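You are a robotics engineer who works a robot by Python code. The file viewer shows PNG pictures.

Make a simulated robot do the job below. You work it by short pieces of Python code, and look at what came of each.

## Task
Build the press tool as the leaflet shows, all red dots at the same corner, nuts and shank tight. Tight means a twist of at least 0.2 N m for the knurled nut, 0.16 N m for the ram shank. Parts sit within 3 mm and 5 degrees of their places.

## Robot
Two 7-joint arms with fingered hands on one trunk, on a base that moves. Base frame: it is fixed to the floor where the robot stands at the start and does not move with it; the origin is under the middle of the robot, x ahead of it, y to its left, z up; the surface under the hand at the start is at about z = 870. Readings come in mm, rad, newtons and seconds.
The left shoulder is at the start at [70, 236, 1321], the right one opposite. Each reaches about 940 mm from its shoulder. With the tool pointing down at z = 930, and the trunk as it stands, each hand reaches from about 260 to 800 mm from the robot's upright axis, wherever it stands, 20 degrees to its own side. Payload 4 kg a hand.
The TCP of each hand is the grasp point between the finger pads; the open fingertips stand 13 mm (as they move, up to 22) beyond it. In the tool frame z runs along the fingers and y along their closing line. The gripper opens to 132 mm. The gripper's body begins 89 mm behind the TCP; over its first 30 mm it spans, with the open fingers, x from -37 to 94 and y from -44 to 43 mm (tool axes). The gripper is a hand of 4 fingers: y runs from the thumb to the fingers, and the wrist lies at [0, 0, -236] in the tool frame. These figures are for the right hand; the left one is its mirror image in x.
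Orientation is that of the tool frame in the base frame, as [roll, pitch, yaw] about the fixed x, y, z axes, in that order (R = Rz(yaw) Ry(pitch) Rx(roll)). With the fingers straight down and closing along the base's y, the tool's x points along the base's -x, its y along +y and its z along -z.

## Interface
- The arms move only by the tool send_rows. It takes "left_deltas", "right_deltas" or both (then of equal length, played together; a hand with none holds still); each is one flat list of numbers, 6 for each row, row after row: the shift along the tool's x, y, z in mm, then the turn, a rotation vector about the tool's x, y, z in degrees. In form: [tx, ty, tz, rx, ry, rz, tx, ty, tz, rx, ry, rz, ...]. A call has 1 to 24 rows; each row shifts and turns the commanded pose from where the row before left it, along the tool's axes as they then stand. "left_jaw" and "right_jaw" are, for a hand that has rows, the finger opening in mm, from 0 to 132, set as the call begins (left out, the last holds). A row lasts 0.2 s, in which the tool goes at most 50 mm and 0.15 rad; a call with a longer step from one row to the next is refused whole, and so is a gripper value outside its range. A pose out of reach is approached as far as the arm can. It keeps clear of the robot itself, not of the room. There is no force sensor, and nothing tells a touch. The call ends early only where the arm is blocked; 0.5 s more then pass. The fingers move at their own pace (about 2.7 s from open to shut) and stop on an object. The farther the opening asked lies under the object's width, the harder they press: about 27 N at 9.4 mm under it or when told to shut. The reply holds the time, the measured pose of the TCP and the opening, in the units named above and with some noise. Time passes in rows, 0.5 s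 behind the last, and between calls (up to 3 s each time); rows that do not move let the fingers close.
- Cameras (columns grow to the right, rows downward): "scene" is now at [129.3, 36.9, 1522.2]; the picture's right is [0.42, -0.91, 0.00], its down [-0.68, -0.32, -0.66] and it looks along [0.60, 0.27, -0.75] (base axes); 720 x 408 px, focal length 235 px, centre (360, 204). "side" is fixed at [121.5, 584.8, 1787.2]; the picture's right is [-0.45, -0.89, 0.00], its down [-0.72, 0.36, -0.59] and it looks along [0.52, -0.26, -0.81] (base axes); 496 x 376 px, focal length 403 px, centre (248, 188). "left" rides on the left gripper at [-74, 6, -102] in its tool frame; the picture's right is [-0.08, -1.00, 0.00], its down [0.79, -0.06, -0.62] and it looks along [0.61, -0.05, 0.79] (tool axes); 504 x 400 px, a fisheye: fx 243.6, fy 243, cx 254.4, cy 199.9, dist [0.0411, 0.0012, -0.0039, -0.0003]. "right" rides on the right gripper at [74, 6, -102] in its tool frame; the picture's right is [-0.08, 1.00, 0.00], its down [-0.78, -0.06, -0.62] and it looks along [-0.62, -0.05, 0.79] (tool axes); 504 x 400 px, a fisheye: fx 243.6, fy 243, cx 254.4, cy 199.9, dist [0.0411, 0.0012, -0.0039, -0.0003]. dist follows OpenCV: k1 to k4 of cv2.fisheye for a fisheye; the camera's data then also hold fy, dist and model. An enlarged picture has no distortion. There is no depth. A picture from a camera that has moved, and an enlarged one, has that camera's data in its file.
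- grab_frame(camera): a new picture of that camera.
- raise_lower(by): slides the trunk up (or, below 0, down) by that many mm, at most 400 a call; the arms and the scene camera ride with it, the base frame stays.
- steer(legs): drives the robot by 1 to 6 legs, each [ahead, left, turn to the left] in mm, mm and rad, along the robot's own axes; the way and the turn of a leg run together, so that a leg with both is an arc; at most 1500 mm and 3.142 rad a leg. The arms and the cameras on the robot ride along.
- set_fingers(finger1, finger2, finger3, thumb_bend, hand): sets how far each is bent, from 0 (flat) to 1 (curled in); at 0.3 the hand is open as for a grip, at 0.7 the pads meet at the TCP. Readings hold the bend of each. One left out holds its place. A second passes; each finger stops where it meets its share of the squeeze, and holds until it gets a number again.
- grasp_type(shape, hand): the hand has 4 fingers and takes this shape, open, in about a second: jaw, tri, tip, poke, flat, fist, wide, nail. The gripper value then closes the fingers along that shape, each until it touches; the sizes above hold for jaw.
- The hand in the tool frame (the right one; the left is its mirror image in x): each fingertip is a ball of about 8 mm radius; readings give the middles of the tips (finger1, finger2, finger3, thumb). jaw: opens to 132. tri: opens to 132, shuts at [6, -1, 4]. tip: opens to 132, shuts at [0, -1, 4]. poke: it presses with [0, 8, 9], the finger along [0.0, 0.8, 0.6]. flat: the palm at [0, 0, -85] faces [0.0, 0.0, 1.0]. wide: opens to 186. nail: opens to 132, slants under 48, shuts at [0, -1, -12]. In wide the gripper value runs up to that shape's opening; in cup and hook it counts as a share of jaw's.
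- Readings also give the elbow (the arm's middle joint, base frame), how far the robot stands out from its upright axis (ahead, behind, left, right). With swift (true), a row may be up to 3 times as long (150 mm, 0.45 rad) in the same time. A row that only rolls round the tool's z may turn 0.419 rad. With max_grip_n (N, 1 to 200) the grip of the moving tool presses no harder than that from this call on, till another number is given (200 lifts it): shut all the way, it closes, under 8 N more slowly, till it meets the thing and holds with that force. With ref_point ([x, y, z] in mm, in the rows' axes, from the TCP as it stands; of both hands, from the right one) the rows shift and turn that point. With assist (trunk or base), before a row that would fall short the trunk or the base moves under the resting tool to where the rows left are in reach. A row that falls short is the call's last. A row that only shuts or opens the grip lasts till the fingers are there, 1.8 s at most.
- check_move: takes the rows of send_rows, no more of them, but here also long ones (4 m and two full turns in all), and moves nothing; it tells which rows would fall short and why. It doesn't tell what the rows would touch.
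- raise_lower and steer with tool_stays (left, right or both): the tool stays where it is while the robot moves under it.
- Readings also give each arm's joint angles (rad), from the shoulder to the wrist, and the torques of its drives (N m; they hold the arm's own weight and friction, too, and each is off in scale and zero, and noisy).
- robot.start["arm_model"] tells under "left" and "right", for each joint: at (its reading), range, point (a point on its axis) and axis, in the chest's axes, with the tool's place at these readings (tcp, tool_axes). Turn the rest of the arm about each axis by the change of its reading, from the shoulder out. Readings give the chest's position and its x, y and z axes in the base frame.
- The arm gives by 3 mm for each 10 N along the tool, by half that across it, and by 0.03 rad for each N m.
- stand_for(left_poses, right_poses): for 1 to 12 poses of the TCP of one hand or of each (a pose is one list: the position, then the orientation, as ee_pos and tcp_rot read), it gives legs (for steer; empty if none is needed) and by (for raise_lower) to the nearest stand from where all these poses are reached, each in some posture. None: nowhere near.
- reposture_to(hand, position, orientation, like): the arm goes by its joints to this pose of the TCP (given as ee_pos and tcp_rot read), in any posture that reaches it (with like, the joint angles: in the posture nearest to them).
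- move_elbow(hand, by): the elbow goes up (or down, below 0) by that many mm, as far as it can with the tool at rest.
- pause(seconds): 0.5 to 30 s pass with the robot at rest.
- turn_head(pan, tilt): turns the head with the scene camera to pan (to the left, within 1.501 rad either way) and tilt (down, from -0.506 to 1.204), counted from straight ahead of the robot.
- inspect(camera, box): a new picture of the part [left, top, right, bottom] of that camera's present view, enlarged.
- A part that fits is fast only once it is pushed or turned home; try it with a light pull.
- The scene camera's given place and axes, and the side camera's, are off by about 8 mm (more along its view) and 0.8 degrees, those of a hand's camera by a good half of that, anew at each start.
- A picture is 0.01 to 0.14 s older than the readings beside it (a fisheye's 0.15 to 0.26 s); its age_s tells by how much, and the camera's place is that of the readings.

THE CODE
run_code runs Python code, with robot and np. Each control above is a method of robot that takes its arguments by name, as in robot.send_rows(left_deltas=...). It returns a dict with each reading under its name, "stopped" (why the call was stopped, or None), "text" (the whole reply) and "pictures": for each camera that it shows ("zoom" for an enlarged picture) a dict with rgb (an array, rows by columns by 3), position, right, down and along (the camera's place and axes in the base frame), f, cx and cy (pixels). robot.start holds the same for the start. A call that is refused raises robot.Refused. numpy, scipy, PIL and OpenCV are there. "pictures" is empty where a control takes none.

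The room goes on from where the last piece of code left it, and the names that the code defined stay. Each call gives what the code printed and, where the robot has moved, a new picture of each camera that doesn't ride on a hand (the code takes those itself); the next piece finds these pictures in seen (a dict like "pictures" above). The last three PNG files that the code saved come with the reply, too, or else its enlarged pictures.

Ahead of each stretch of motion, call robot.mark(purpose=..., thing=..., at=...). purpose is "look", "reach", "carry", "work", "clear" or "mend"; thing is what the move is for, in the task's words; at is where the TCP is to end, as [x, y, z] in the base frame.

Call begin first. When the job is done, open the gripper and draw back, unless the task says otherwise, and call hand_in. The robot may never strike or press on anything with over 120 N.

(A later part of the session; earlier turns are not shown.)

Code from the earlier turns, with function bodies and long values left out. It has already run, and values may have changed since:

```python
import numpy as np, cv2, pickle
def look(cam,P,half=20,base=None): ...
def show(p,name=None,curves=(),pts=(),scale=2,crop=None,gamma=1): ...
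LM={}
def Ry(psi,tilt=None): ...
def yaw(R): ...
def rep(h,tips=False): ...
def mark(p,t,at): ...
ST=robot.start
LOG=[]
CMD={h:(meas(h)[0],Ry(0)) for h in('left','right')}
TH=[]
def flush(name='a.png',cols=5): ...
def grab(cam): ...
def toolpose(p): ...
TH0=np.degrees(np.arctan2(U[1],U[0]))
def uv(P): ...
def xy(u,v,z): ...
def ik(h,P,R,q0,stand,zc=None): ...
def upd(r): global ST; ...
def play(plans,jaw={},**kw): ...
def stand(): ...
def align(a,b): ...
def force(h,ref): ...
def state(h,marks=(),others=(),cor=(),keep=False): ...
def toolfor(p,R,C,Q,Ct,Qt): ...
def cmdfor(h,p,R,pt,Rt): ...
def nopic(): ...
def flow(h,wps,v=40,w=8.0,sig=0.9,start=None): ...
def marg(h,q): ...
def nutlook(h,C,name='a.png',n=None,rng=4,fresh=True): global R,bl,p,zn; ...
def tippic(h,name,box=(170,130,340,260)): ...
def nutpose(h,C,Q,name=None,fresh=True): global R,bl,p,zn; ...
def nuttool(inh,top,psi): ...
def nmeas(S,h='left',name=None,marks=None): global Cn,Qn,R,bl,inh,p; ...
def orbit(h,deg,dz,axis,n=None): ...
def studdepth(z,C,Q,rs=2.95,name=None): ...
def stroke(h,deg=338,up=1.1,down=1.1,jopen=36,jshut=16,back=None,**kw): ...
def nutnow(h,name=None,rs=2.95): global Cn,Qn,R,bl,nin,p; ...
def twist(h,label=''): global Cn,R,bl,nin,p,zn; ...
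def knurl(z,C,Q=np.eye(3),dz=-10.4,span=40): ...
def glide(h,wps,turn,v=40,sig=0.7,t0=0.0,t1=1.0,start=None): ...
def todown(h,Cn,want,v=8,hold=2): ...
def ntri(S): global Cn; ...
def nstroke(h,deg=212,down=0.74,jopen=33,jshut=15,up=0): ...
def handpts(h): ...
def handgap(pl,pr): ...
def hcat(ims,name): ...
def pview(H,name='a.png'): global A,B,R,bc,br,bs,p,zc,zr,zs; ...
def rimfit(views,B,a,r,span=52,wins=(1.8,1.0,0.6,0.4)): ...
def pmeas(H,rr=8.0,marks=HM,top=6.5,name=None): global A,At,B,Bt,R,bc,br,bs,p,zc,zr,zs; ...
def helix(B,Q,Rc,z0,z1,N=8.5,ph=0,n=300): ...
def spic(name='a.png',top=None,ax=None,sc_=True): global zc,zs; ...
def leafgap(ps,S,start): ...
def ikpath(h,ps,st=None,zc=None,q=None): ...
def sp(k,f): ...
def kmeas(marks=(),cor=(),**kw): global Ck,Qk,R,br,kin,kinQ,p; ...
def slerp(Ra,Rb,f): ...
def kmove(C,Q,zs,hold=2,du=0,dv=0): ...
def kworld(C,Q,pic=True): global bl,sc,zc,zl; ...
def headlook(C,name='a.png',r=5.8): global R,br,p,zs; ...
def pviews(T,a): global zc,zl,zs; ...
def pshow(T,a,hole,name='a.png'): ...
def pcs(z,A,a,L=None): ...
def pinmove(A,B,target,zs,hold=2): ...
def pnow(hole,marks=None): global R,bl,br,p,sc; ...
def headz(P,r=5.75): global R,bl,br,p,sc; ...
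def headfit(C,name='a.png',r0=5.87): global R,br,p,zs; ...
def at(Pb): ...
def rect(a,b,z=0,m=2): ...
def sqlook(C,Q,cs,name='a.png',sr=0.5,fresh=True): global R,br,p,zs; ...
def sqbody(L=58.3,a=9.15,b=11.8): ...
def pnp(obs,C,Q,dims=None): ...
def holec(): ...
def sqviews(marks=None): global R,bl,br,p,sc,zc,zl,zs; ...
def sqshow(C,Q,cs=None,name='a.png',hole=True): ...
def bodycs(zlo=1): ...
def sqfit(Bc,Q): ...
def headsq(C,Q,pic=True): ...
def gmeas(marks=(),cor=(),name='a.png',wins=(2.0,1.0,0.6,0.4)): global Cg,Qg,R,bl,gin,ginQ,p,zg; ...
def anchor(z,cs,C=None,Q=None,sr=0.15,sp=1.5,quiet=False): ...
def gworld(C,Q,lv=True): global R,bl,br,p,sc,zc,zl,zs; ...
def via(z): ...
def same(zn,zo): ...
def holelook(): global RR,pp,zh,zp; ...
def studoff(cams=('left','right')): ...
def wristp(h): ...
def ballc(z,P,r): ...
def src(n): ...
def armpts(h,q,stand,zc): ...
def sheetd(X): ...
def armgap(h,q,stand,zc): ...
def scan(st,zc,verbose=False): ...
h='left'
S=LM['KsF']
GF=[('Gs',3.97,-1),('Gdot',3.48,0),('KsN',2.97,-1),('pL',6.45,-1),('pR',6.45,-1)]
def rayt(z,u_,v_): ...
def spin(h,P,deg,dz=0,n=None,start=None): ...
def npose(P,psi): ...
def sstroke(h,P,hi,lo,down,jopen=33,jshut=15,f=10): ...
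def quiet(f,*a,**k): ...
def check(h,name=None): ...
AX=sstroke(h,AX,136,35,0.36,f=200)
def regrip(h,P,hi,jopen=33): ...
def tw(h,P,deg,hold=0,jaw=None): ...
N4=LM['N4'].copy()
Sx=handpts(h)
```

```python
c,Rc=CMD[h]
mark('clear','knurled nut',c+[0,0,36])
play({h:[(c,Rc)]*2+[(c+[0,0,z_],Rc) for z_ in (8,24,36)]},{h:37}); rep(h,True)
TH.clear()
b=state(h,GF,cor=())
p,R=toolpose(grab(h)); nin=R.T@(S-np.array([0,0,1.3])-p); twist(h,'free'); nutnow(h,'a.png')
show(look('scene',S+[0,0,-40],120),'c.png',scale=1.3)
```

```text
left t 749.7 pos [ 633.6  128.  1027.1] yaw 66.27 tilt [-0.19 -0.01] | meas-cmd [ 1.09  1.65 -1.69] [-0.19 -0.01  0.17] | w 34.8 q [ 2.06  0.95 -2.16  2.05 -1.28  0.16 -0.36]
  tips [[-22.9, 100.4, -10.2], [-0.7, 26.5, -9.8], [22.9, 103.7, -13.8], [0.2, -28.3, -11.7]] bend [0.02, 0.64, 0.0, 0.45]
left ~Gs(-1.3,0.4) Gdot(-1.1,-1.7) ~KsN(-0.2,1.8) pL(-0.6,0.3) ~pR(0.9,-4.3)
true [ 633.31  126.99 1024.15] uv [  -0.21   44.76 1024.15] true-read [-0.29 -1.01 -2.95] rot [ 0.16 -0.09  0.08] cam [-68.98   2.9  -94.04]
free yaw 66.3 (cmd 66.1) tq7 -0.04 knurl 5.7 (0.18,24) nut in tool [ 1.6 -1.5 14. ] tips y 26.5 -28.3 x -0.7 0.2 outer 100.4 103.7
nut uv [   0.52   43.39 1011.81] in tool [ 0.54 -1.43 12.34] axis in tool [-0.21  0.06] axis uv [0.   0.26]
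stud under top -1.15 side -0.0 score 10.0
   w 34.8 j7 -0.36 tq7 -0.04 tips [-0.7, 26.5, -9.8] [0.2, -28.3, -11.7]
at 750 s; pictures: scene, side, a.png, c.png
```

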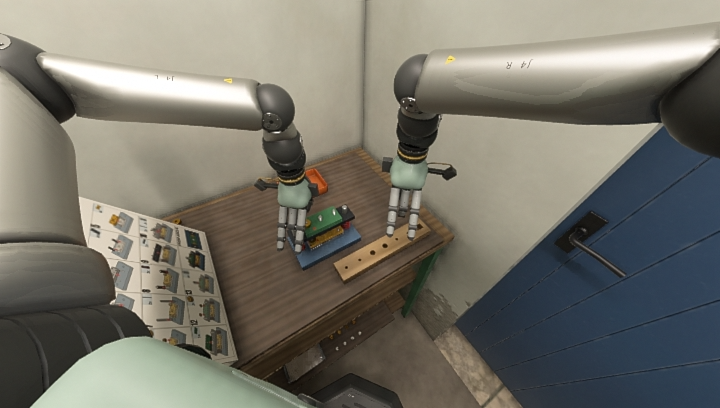

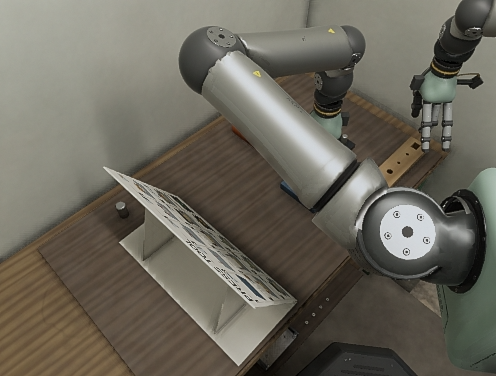

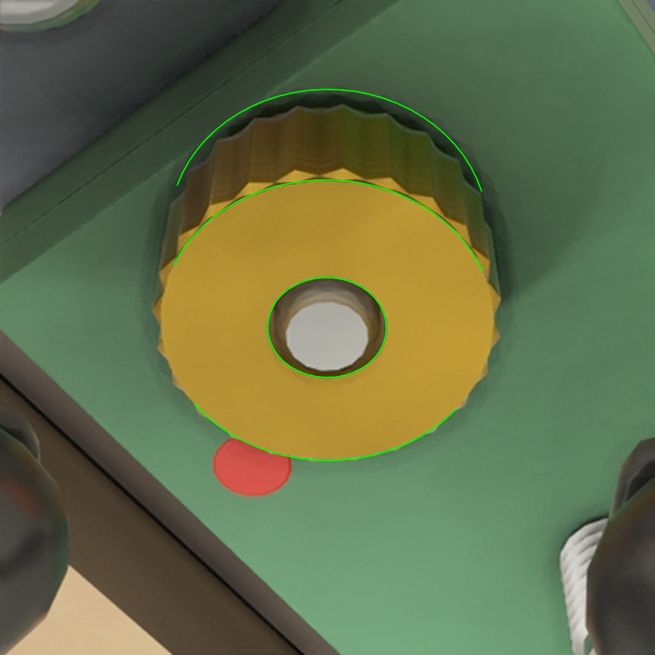

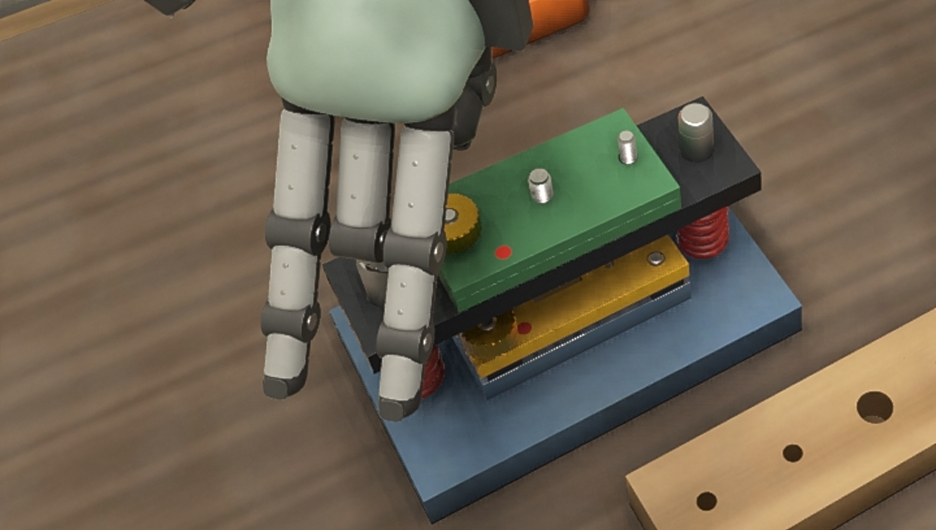

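```python
def roomgap(ps,Sx,start,shank=True):
    out=[];prev=start
    for q_,Q in ps:
        g=[]
        for f in (0.33,0.66,1):
            X=np.array([uv(f*(q_+Q@t[:3])+(1-f)*(prev[0]+prev[1]@t[:3])) for t in Sx]); r_=Sx[:,3]
            def box(lo,hi): return (np.linalg.norm(np.maximum(np.maximum(np.array(lo)-X,X-np.array(hi)),0),axis=1)-r_).min()
            sh=(np.hypot(np.maximum(np.hypot(X[:,0]-292,X[:,1]-457)-13,0),np.maximum(X[:,2]-931,0))-r_).min() if shank else 99
            g.append([(sheetd(X)-r_).min(),(395-X[:,0]-r_).min(),sh,box((195,-108,880),(307,45,920)),box((-191,310,880),(232,510,888)),box((-30,-100,880),(30,100,1012))])
        out.append(np.min(g,0)); prev=(q_,Q)
    return np.array(out)
Sx=handpts(h); Sx[24:28,3]=43
for psi_end,psi_pre in [(152,146),(150,150),(155,150)]:
    wps=[(xy(110,130,1025),Ry(TH0+85)),(xy(290,250,965),Ry(TH0+135)),(xy(330,330,935),Ry(TH0+psi_pre)),(xy(323.5,394,913),Ry(TH0+psi_end))]
    ps=flow(h,wps,v=42,w=8); G=roomgap(ps+[(xy(322.7,394.8,879),Ry(TH0+psi_end))],Sx,CMD[h]); print(psi_end,psi_pre,len(ps)); print(np.round(G.T).astype(int).clip(-99,99))
qq=np.array(ST[h+'_joint angles']); o_=[]
for P,Q in ps: qq,e=ik(h,P,Q,qq,stand(),ST['chest position'][2]); o_.append((int(e),round(float(marg(h,qq).min()),2),int(armgap(h,qq,stand(),ST['chest position'][2]).min())))
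print(o_)
nopic()
```

```text
152 146 18
[[99 99 99 99 99 99 99 99 99 99 99 92 69 41 15  2  2  7 13]
 [99 99 99 99 99 99 99 99 99 99 94 71 46 25 13 11 11 12 12]
 [99 99 99 99 99 99 99 99 99 99 99 99 99 99 81 51 35 32 31]
 [99 99 99 99 99 99 99 99 99 99 99 99 99 99 99 99 99 99 99]
 [99 99 99 99 99 99 99 99 99 99 99 99 99 90 63 42 35 34 14]
 [17 17 16 16 18 20 18 20 42 74 99 99 99 99 99 99 99 99 99]]
150 150 18
[[99 99 99 99 99 99 99 99 99 99 99 92 70 43 15  1  2  9 10]
 [99 99 99 99 99 99 99 99 99 99 94 71 45 24 13 11 11 12 13]
 [99 99 99 99 99 99 99 99 99 99 99 99 99 99 80 51 36 33 32]
 [99 99 99 99 99 99 99 99 99 99 99 99 99 99 99 99 99 99 99]
 [99 99 99 99 99 99 99 99 99 99 99 99 99 90 66 42 34 32 12]
 [17 17 16 16 18 20 18 20 42 74 99 99 99 99 99 99 99 99 99]]
155 150 18
[[99 99 99 99 99 99 99 99 99 99 99 92 70 43 16  0 -1  4 10]
 [99 99 99 99 99 99 99 99 99 99 94 71 45 24 12  9 10 10 11]
 [99 99 99 99 99 99 99 99 99 99 99 99 99 99 80 50 34 30 28]
 [99 99 99 99 99 99 99 99 99 99 99 99 99 99 99 99 99 99 99]
 [99 99 99 99 99 99 99 99 99 99 99 99 99 90 67 46 37 36 18]
 [17 17 16 16 18 20 18 20 42 74 99 99 99 99 99 99 99 99 99]]
[(0, 0.18, 184), (0, 0.17, 182), (0, 0.15, 179), (0, 0.13, 175), (0, 0.11, 172), (0, 0.09, 168), (0, 0.09, 165), (0, 0.1, 162), (0, 0.12, 159), (0, 0.15, 158), (0, 0.18, 158), (0, 0.21, 158), (0, 0.24, 142), (0, 0.24, 118), (0, 0.23, 93), (0, 0.22, 72), (0, 0.22, 60), (0, 0.22, 58)]
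at 750 s; pictures: n.png
```

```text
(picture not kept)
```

```python
wps=[(xy(110,130,1025),Ry(TH0+75)),(xy(290,245,965),Ry(TH0+110)),(xy(324,325,935),Ry(TH0+120)),(xy(324,370,922),Ry(TH0+137)),(xy(323,394.5,913),Ry(TH0+151))]
ps=flow(h,wps,v=42,w=8); G=roomgap(ps+[(xy(322.7,394.8,879),Ry(TH0+151))],Sx,CMD[h]); print(len(ps)); print(np.round(G.T).astype(int).clip(-99,99))
if G[:,0].min()>=9 and G[:,1].min()>=8:
    mark('reach','knurled nut',xy(322.7,394.8,879))
    play({h:ps+ps[-1:]},{h:37},max_grip_n=200)
    upd(robot.pause(seconds=0.5)); rep(h,True)
    Cn=nutlook(h,N4,'a.png',rng=8)
    b=grab(h); show(b,'b.png',scale=2); show(look('side',xy(290,420,980),170),'c.png',scale=1.5)
else: nopic()
```

```text
18
[[99 99 99 99 99 99 99 99 99 78 55 34 21 14 10 10 10 10 12]
 [99 99 99 99 99 99 99 99 87 58 37 24 19 19 17 14 13 13 13]
 [99 99 99 99 99 99 99 99 99 99 99 99 96 74 55 41 34 32 31]
 [99 99 99 99 99 99 99 99 99 99 99 99 99 99 99 99 99 99 99]
 [99 99 99 99 99 99 99 99 99 99 88 64 48 40 35 33 33 33 13]
 [17 17 16 16 29 34 44 69 99 99 99 99 99 99 99 99 99 99 99]]
left t 754.8 pos [832.9 558.6 911.1] yaw 169.11 tilt [-0.16  0.26] | meas-cmd [ 1.01 -1.22 -1.9 ] [-0.16  0.26  0.02] | w 34.8 q [ 1.54  1.23 -2.11  0.66 -1.19  0.44 -0.09]
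  tips [[-22.9, 100.4, -10.2], [-0.7, 26.5, -9.8], [22.9, 103.7, -13.8], [0.2, -28.3, -11.7]] bend [0.02, 0.64, 0.0, 0.45]
bore r 4.37 (1.00) face r 12.22 (0.77) uv [322.03 393.85 898.17] in tool [-1.67 -0.04 12.95] face-bore [ 0.03  0.01 -0.  ]
at 755 s; pictures: scene, side, a.png, b.png, c.png
```

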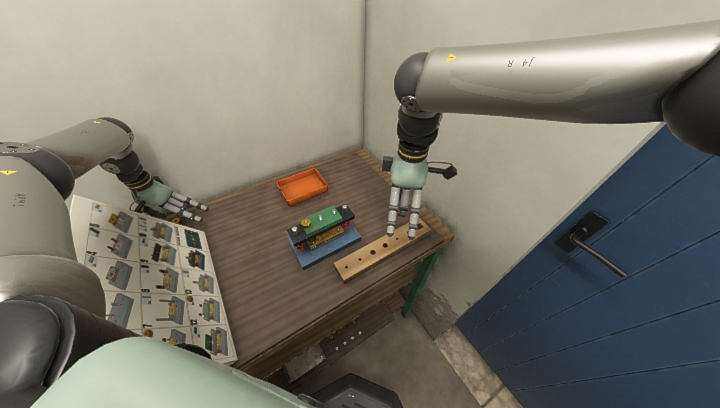

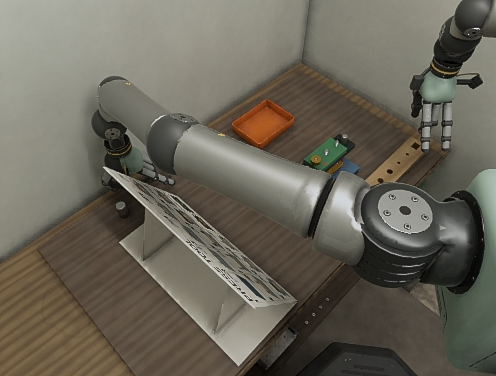

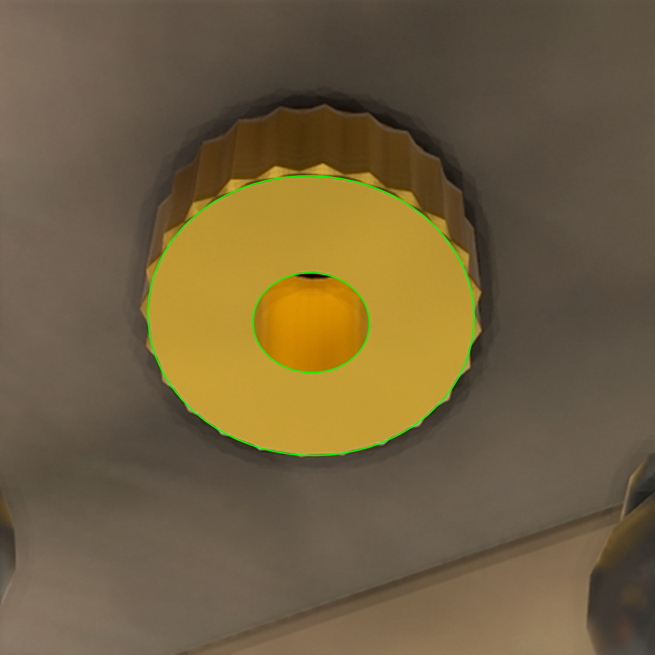

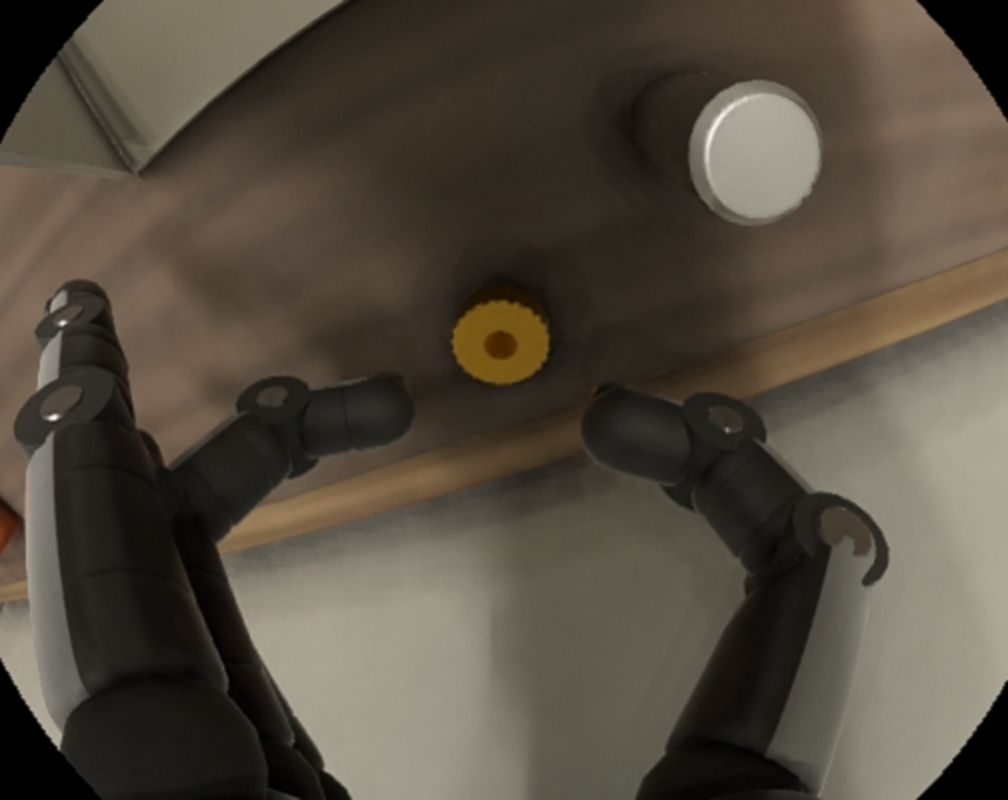

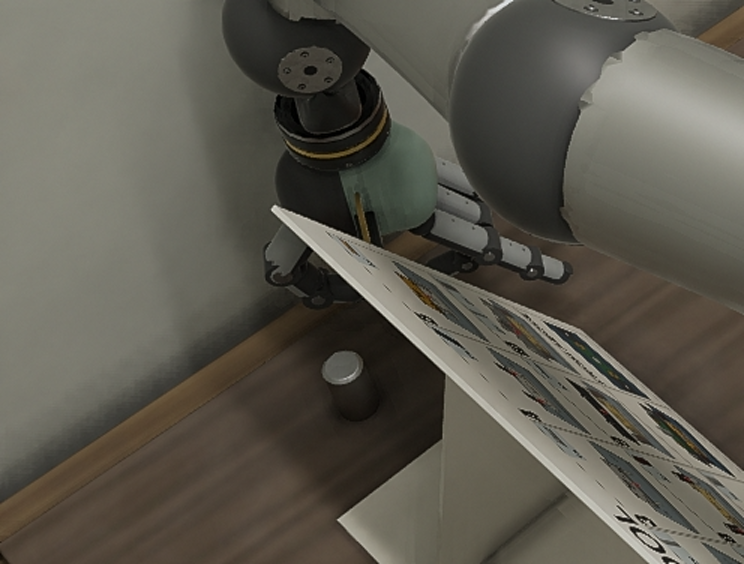

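```python
SH0=xy(292,457,925)
SV=[look(h,SH0,32,base=b)]; show(SV[0],'b.png',scale=1.4,gamma=0.7)
SS=look('side',xy(292,457,907),40); show(SS,'c.png',scale=1.4,gamma=0.7)
ref=LOG[-1]
todown(h,Cn,(0.1,-1.2,-19.2))
upd(robot.pause(seconds=0.5)); rep(h,True); print(force(h,ref))
Cn=nutlook(h,Cn,'a.png',rng=4)
SV.append(look(h,SH0,32))
```

```text
left t 756.6 pos [829.3 558.3 879.8] yaw 169.06 tilt [ 0.1  -0.25] | meas-cmd [-0.54 -0.67 -1.07] [-0.11  0.19 -0.04] | w 34.8 q [ 1.44  1.23 -2.08  0.68 -1.1   0.44 -0.03]
left t 757.1 pos [829.3 558.2 879.8] yaw 169.06 tilt [ 0.1  -0.25] | meas-cmd [-0.54 -0.77 -1.07] [-0.11  0.19 -0.04] | w 34.8 q [ 1.44  1.23 -2.08  0.68 -1.1   0.44 -0.03]
  tips [[-22.9, 100.4, -10.2], [-0.7, 26.5, -9.8], [22.9, 103.7, -13.8], [0.2, -28.3, -11.7]] bend [0.02, 0.64, 0.0, 0.45]
[-1.52  1.79  3.66]
bore r 4.43 (1.00) face r 12.35 (0.87) uv [322.07 394.74 898.81] in tool [  1.32  -1.88 -19.01] face-bore [ 0.  0. -0.]
at 757 s; pictures: scene, side, b.png, c.png, a.png
```

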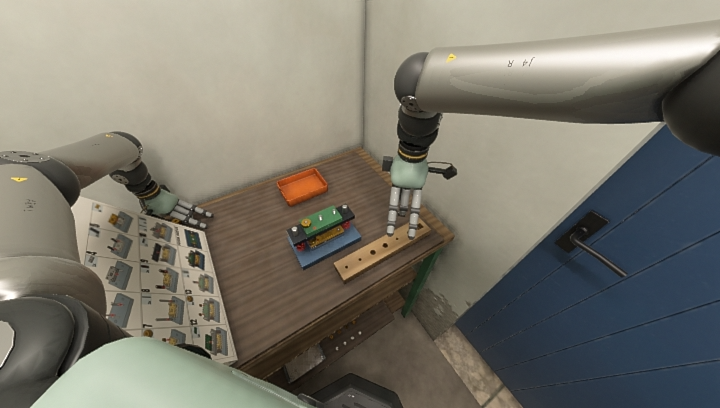

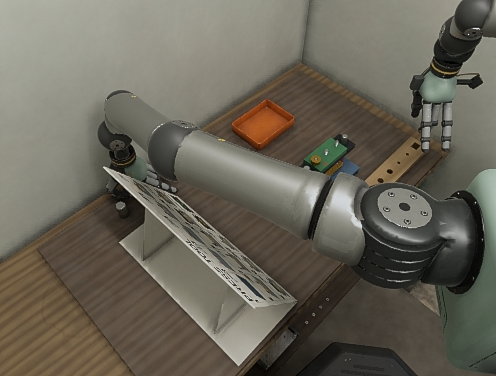

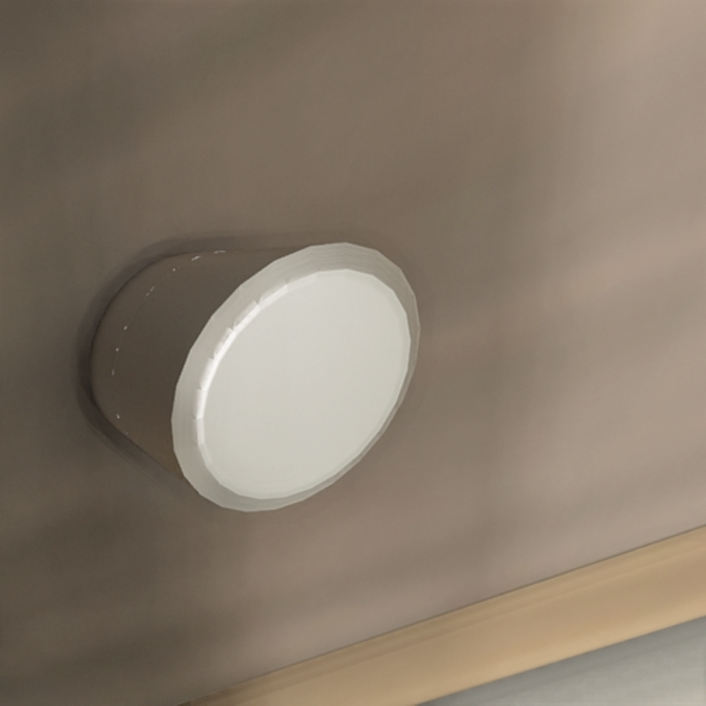

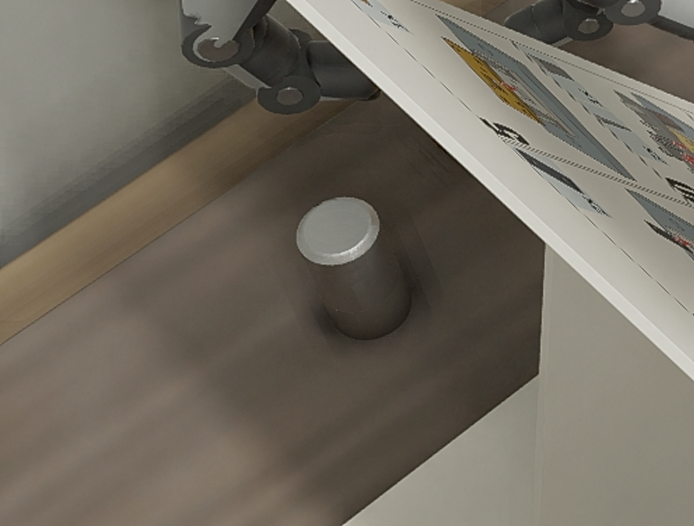

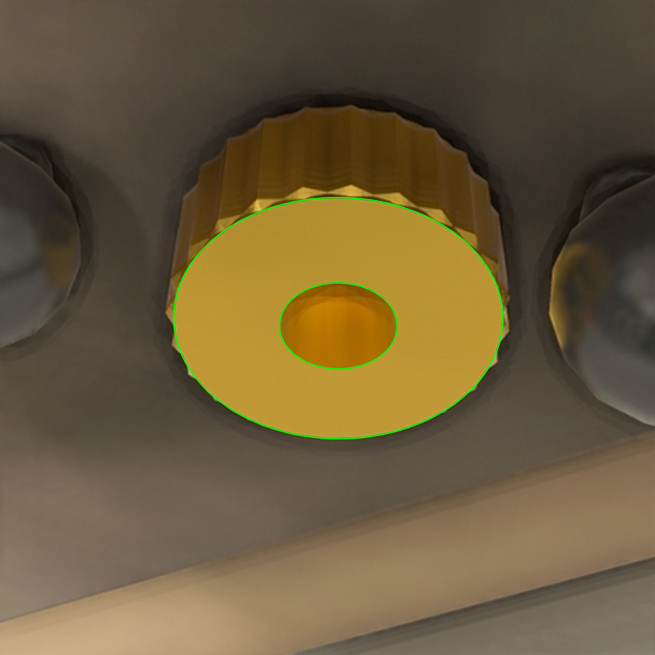

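```python
c,Rc=CMD[h]; c=c+Rc@np.array([1.1,-0.5,0.3])
play({h:[(c,Rc)]*8},{h:0},max_grip_n=5); rep(h,True)
mark('carry','knurled nut',xy(0,-43,997))
play({h:[(c+[0,0,z_],Rc) for z_ in (6,14,22,30)]}); rep(h,True)
b=grab(h); p,R=toolpose(b); bl=b
Cn,Qn=nutpose(h,p+R@np.array([0.2,-2.0,-18.7]),np.eye(3),'a.png')
inh=(R.T@(Cn-p),R.T@Qn)
show(SV[1],'b.png',scale=1.4,gamma=0.7)
```

```text
left t 758.8 pos [830.3 556.2 880.5] yaw 169.05 tilt [-0.5  -0.31] | meas-cmd [-0.71 -3.05 -0.08] [-0.71  0.13 -0.05] | w 20.3 q [ 1.44  1.23 -2.08  0.67 -1.1   0.46 -0.04]
  tips [[-22.6, 97.3, -7.1], [-0.7, 17.3, -10.6], [22.7, 96.6, -7.0], [0.6, -20.7, -13.5]] bend [0.07, 0.71, 0.07, 0.52]
left t 760.1 pos [831.1 558.4 908.5] yaw 169.11 tilt [ 0.29 -0.17] | meas-cmd [ 0.09 -0.85 -2.08] [0.08 0.27 0.02] | w 20.3 q [ 1.54  1.26 -2.07  0.72 -1.19  0.38 -0.08]
  tips [[-22.9, 91.8, -2.7], [-0.7, 17.3, -10.6], [22.8, 91.2, -3.0], [0.6, -20.7, -13.5]] bend [0.12, 0.71, 0.12, 0.52]
nut uv [323.35 394.38 927.73] in tool [  0.92  -1.68 -19.22] axis in tool [-0.04 -0.36] axis uv [-0.07  0.21]
at 760 s; pictures: scene, side, a.png, b.png
```

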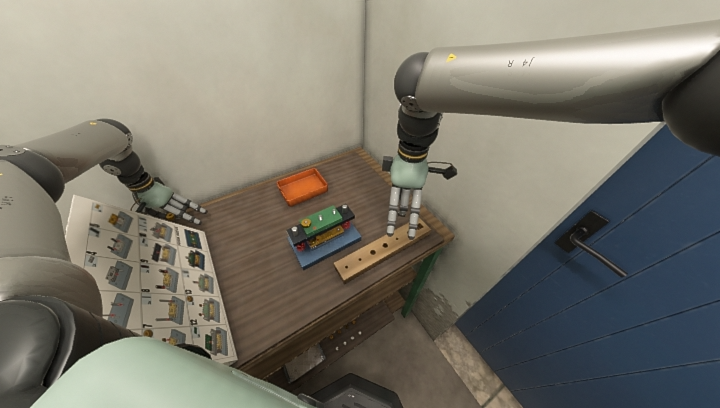

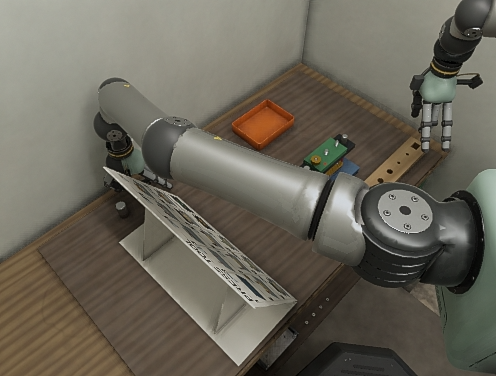

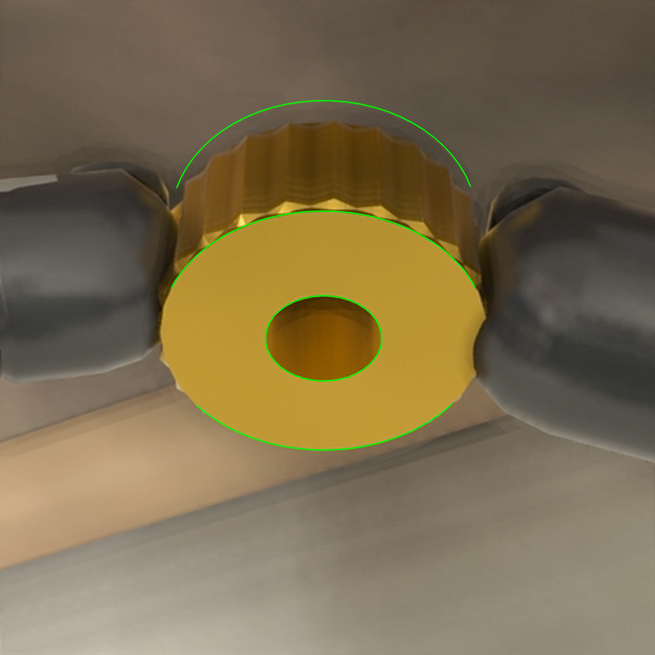

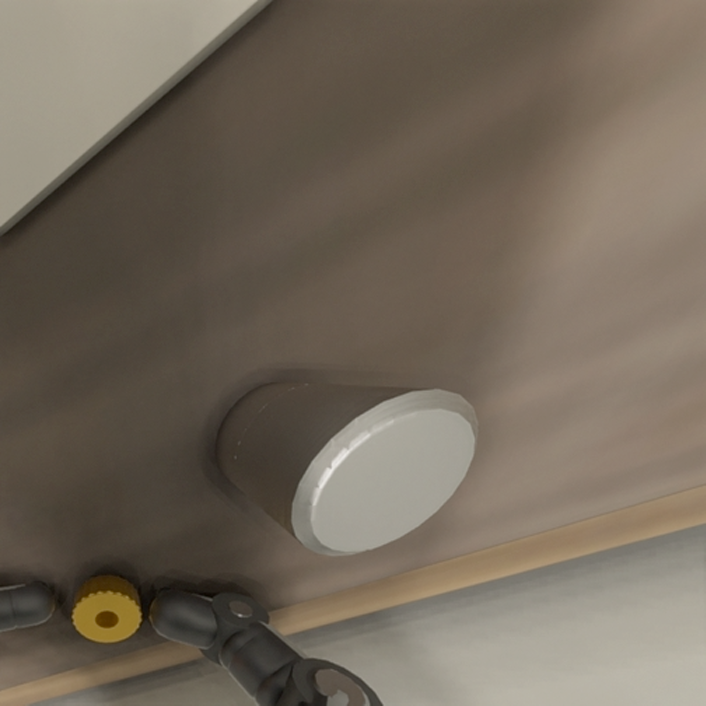

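```python
S=LM['KsN']
pt,Rt=nuttool(inh,S+np.array([0,0,13.3+5.5]),144); print(np.round(uv(pt),1))
wps=[(xy(324,368,922),Ry(TH0+137)),(xy(323,322,937),Ry(TH0+121)),(xy(285,240,972),Ry(TH0+122)),(xy(130,50,1032),Ry(TH0+138)),(xy(22,-27,1028),Rt),(pt,Rt,14)]
ps=flow(h,wps,v=38,w=8); Sx=handpts(h); Sx[24:28,3]=43; G=roomgap(ps,Sx,CMD[h]); print(len(ps)); print(np.round(G.T).astype(int).clip(-99,99))
assert G[:,0].min()>=8 and G[:,1].min()>=8 and len(ps)<=24
play({h:ps+(ps[-1:] if len(ps)<24 else [])})
upd(robot.pause(seconds=0.5)); rep(h,True)
GN=[('Gs',3.97,-1),('Gdot',3.48,0),('KsF',2.97,-1),('pL',6.45,-1),('pR',6.45,-1)]
nmeas(S,h,'a.png',GN)
show(look('scene',S+[0,0,10],45),'b.png',scale=1.5); show(look('left',S,60),'c.png',scale=1.5)
```

```text
[  -1.4  -43.8 1011. ]
22
[[10  9  9 10 15 25 43 70 99 99 99 99 99 99 99 99 99 99 99 99 99 99]
 [15 15 16 19 20 23 32 48 67 90 99 99 99 99 99 99 99 99 99 99 99 99]
 [33 36 47 64 87 99 99 99 99 99 99 99 99 99 99 99 99 99 99 99 99 99]
 [99 99 99 99 99 99 99 99 99 89 86 90 99 99 99 99 99 99 99 99 99 99]
 [26 26 27 30 37 51 74 99 99 99 99 99 99 99 99 99 99 99 99 99 99 99]
 [99 99 99 99 99 99 99 99 99 99 85 64 46 28 13 12 10  9 10  5  1  1]]
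left t 765.8 pos [ 660.6   43.6 1010.1] yaw 162.07 tilt [0.12 0.08] | meas-cmd [ 0.91  1.19 -0.92] [-0.23  0.15 -0.03] | w 20.3 q [ 1.89  0.71 -2.03  1.78 -1.28  0.18  1.31]
  tips [[-23.7, 95.5, -5.7], [-0.7, 17.3, -10.6], [21.7, 89.9, -4.0], [0.6, -20.7, -13.5]] bend [0.08, 0.7, 0.15, 0.52]
left Gs(1.7,1.2) Gdot(1.6,1.4) KsF(2.0,1.7) pL(2.2,2.1) ~pR(-3.5,0.1)
left ~bBL(-0.3,-0.6) bFR(1.0,-0.0) ~bBR(-3.0,-1.2)
true [ 659.48   42.79 1009.02] uv [  -1.49  -43.4  1009.02] true-read [-1.12 -0.81 -1.08] rot [0.05 0.16 0.25] cam [-68.99   2.99 -94.  ]
nut uv [   0.34  -43.51 1027.66] in tool [  1.46  -1.02 -18.65] axis in tool [-0.58  1.44] axis uv [-1.13 -1.07]
bottom off stud top [ 0.35 -0.14  2.92]
at 766 s; pictures: scene, side, a.png, b.png, c.png
```

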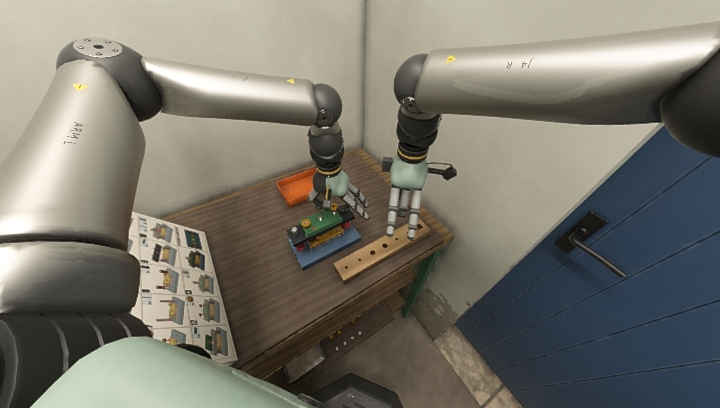

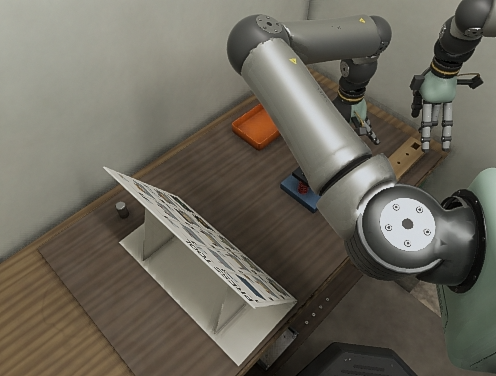

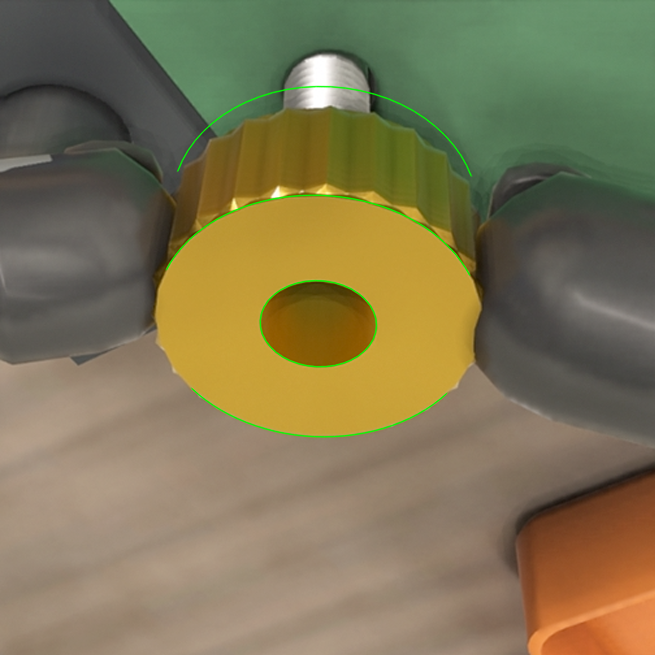

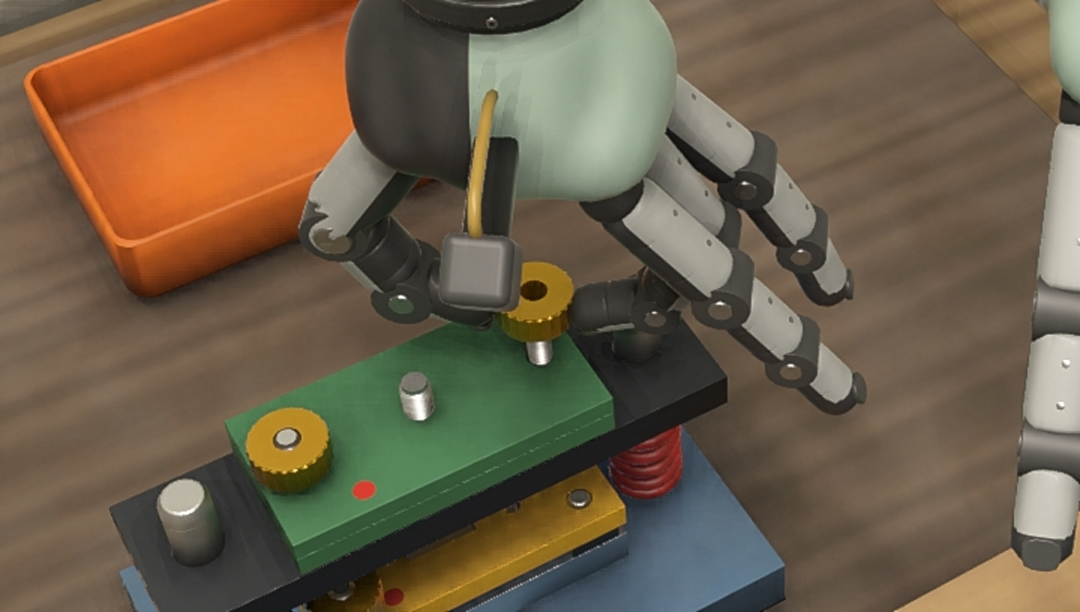

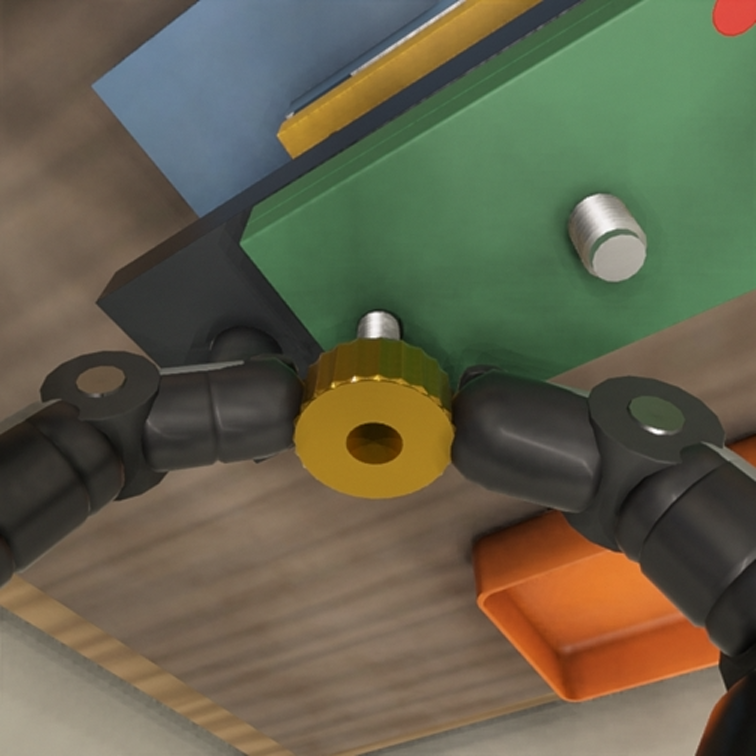

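```python
ref=LOG[-1]; ps=[]
Qt=align(Qn[:,2],[0,0,1])@Qn
for z_ in (1026.5,1024,1021,1017.5,1015.0):
    ps.append(cmdfor(h,p,R,*toolfor(p,R,Cn,Qn,np.r_[S[:2],z_],Qt)))
play({h:ps+ps[-1:]*2}); rep(h,True); print('force',force(h,ref))
nin=R.T@(Cn-p)
nutnow(h,'a.png')
show(look('scene',S+[0,0,0],50),'b.png',scale=1.3)
```

```text
left t 767.3 pos [660.4  42.8 996.2] yaw 162.07 tilt [-0.83  0.33] | meas-cmd [ 1.16  0.49 -2.19] [ 0.18 -0.34 -0.03] | w 20.3 q [ 1.86  0.73 -2.04  1.77 -1.25  0.16  1.29]
  tips [[-23.7, 95.5, -5.7], [-0.7, 17.3, -10.6], [21.7, 89.9, -4.0], [0.6, -20.7, -13.5]] bend [0.08, 0.7, 0.15, 0.52]
force [ 0.52 -0.09  0.85]
nut uv [   1.28  -43.22 1015.08] in tool [  1.22  -1.15 -18.9 ] axis in tool [-0.49  0.98] axis uv [-0.28  0.22]
stud under top 3.95 side -0.0 score 8.8
   w 20.3 j7 1.295 tq7 0.03 tips [-0.7, 17.3, -10.6] [0.6, -20.7, -13.5]
at 767 s; pictures: scene, side, a.png, b.png
```

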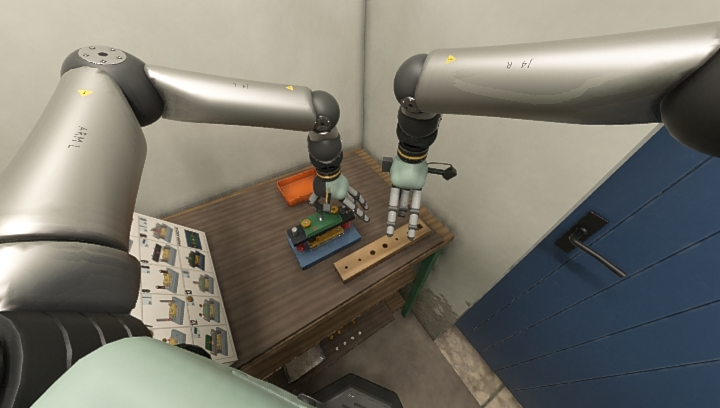

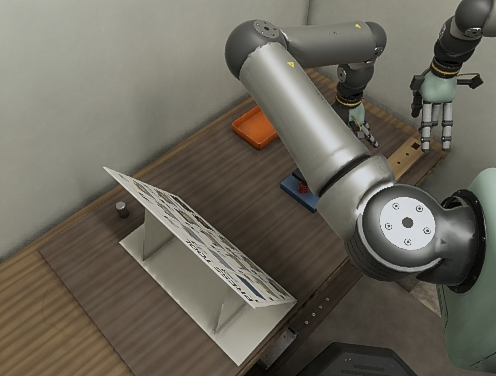

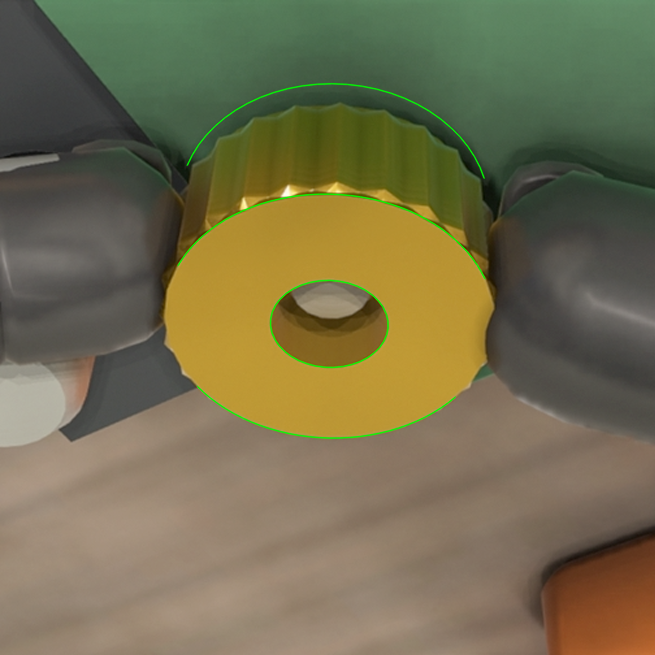

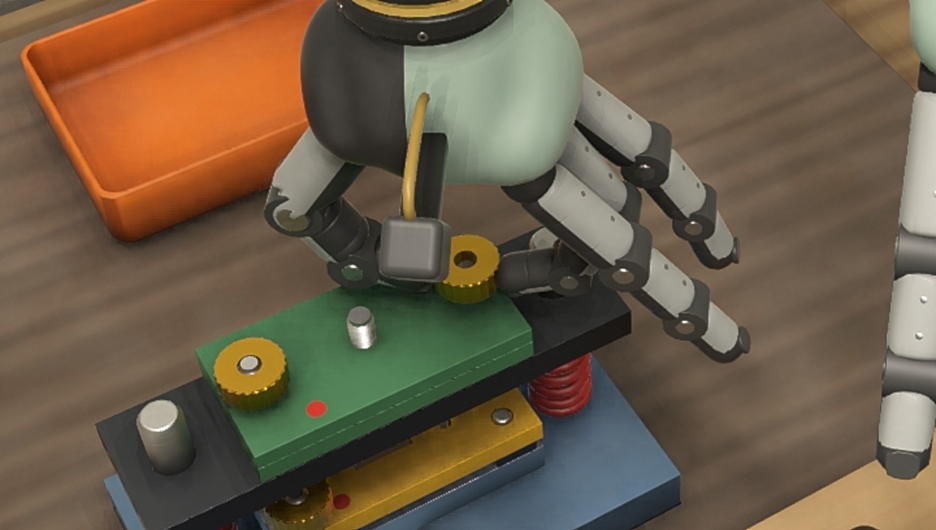

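```python
mark('work','knurled nut',xy(0,-43,991))
c,Rc=CMD[h]; AX=c+Rc@nin; print(np.round(uv(AX),2), yaw(Rc)-TH0)
ps=spin(h,AX,103,0.6); play({h:ps},swift=True); dep=check(h,'a.png')
AX=AX-[0,0,0.6]
assert abs(dep-3.6)<0.25
for k in range(6):
    AX=AX+np.array([0,0,0.5*(-18.4-nin[2])])
    AX=sstroke(h,AX,145,43,0.35)
    d2=check(h,'a.png')
    if abs(dep-d2-0.35)>0.3 or abs(nin[2]+18.5)>1.8 or abs(nin[0])>2.2 or ST['stopped']: print('look'); dep=d2; break
    dep=d2
show(look('scene',S+[0,0,0],60),'c.png',scale=1.3)
```

```text
[   0.11  -43.32 1017.26] 144.00188744088894
t 768.9 depth 3.7 nut in tool [  0.8  -1.3 -18.3] w 18.5 tq7 0.01 yaw err 0.1 stopped None
t 774.1 depth 3.35 nut in tool [  0.5  -1.4 -18. ] w 17.2 tq7 0.07 yaw err -0.3 stopped None
t 778.9 depth 3.05 nut in tool [  0.   -1.7 -18.4] w 18.2 tq7 0.04 yaw err -0.2 stopped None
t 783.9 depth 2.7 nut in tool [  0.2  -1.5 -18.2] w 17.5 tq7 -0.04 yaw err -0.2 stopped None
t 788.8 depth 2.4 nut in tool [ -0.3  -1.3 -18.6] w 17.6 tq7 -0.01 yaw err -0.2 stopped None
t 793.6 depth 2.1 nut in tool [  0.2  -1.1 -18.6] w 17.7 tq7 -0.02 yaw err -0.2 stopped None
t 798.6 depth 1.75 nut in tool [ -0.1  -1.1 -18.6] w 17.4 tq7 -0.01 yaw err -0.4 stopped None
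at 799 s; pictures: scene, side, a.png, c.png
```

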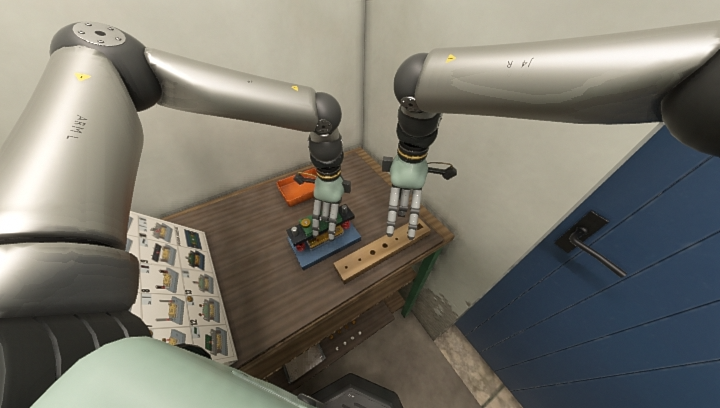

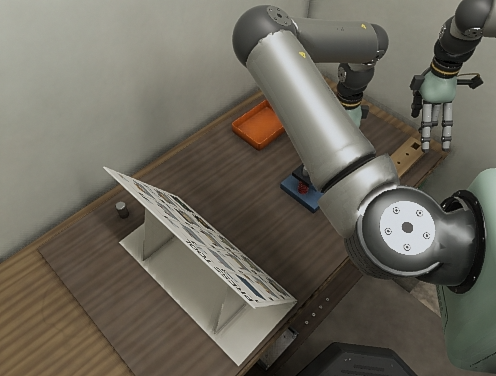

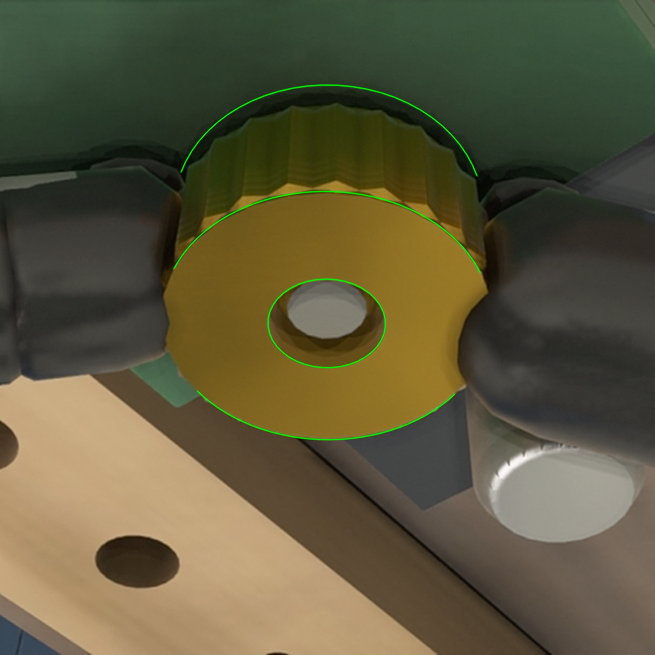

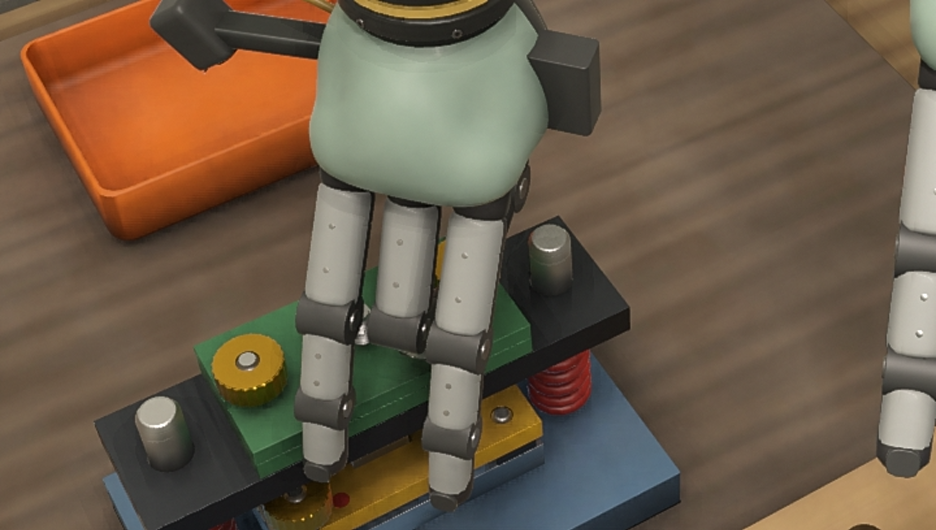

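```python
for k in range(8):
    AX=AX+np.array([0,0,0.5*(-18.4-nin[2])])
    AX=sstroke(h,AX,145,43,0.34)
    d2=check(h,'a.png')
    if abs(dep-d2-0.34)>0.3 or abs(nin[2]+18.5)>1.9 or abs(nin[0])>2.2 or ST['stopped'] or ST[h+'_joint torques'][6]<-0.18: print('look'); dep=d2; break
    dep=d2
TH.clear(); twist(h,'')
show(look('scene',S+[0,0,0],60),'c.png',scale=1.3)
```

```text
t 803.6 depth 1.35 nut in tool [ -1.1  -1.5 -18. ] w 18.1 tq7 -0.05 yaw err -0.0 stopped None
t 808.7 depth 1.05 nut in tool [ -2.2  -1.3 -18.8] w 17.6 tq7 -0.02 yaw err -0.3 stopped None
t 814.0 depth 0.65 nut in tool [ -0.9  -1.  -18.7] w 17.6 tq7 -0.05 yaw err -0.5 stopped None
t 819.1 depth 0.35 nut in tool [ -1.4  -0.8 -19.3] w 18.2 tq7 0.0 yaw err -0.6 stopped None
t 824.1 depth 0.05 nut in tool [ -1.1  -0.9 -18. ] w 18.0 tq7 -0.03 yaw err -0.0 stopped None
t 829.1 depth -0.3 nut in tool [ -1.5  -1.3 -18.3] w 18.2 tq7 -0.12 yaw err -0.1 stopped None
t 834.1 depth -0.65 nut in tool [ -2.5  -1.3 -19.1] w 18.0 tq7 -0.05 yaw err -0.1 stopped None
look
 yaw 61.1 (cmd 61.1) tq7 -0.05 knurl 4.2 (0.15,24) nut in tool [ -2.4  -1.3 -19.1] tips y 16.5 -20.2 x 0.0 -0.2 outer 83.8 78.6
at 834 s; pictures: scene, side, a.png, c.png
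```

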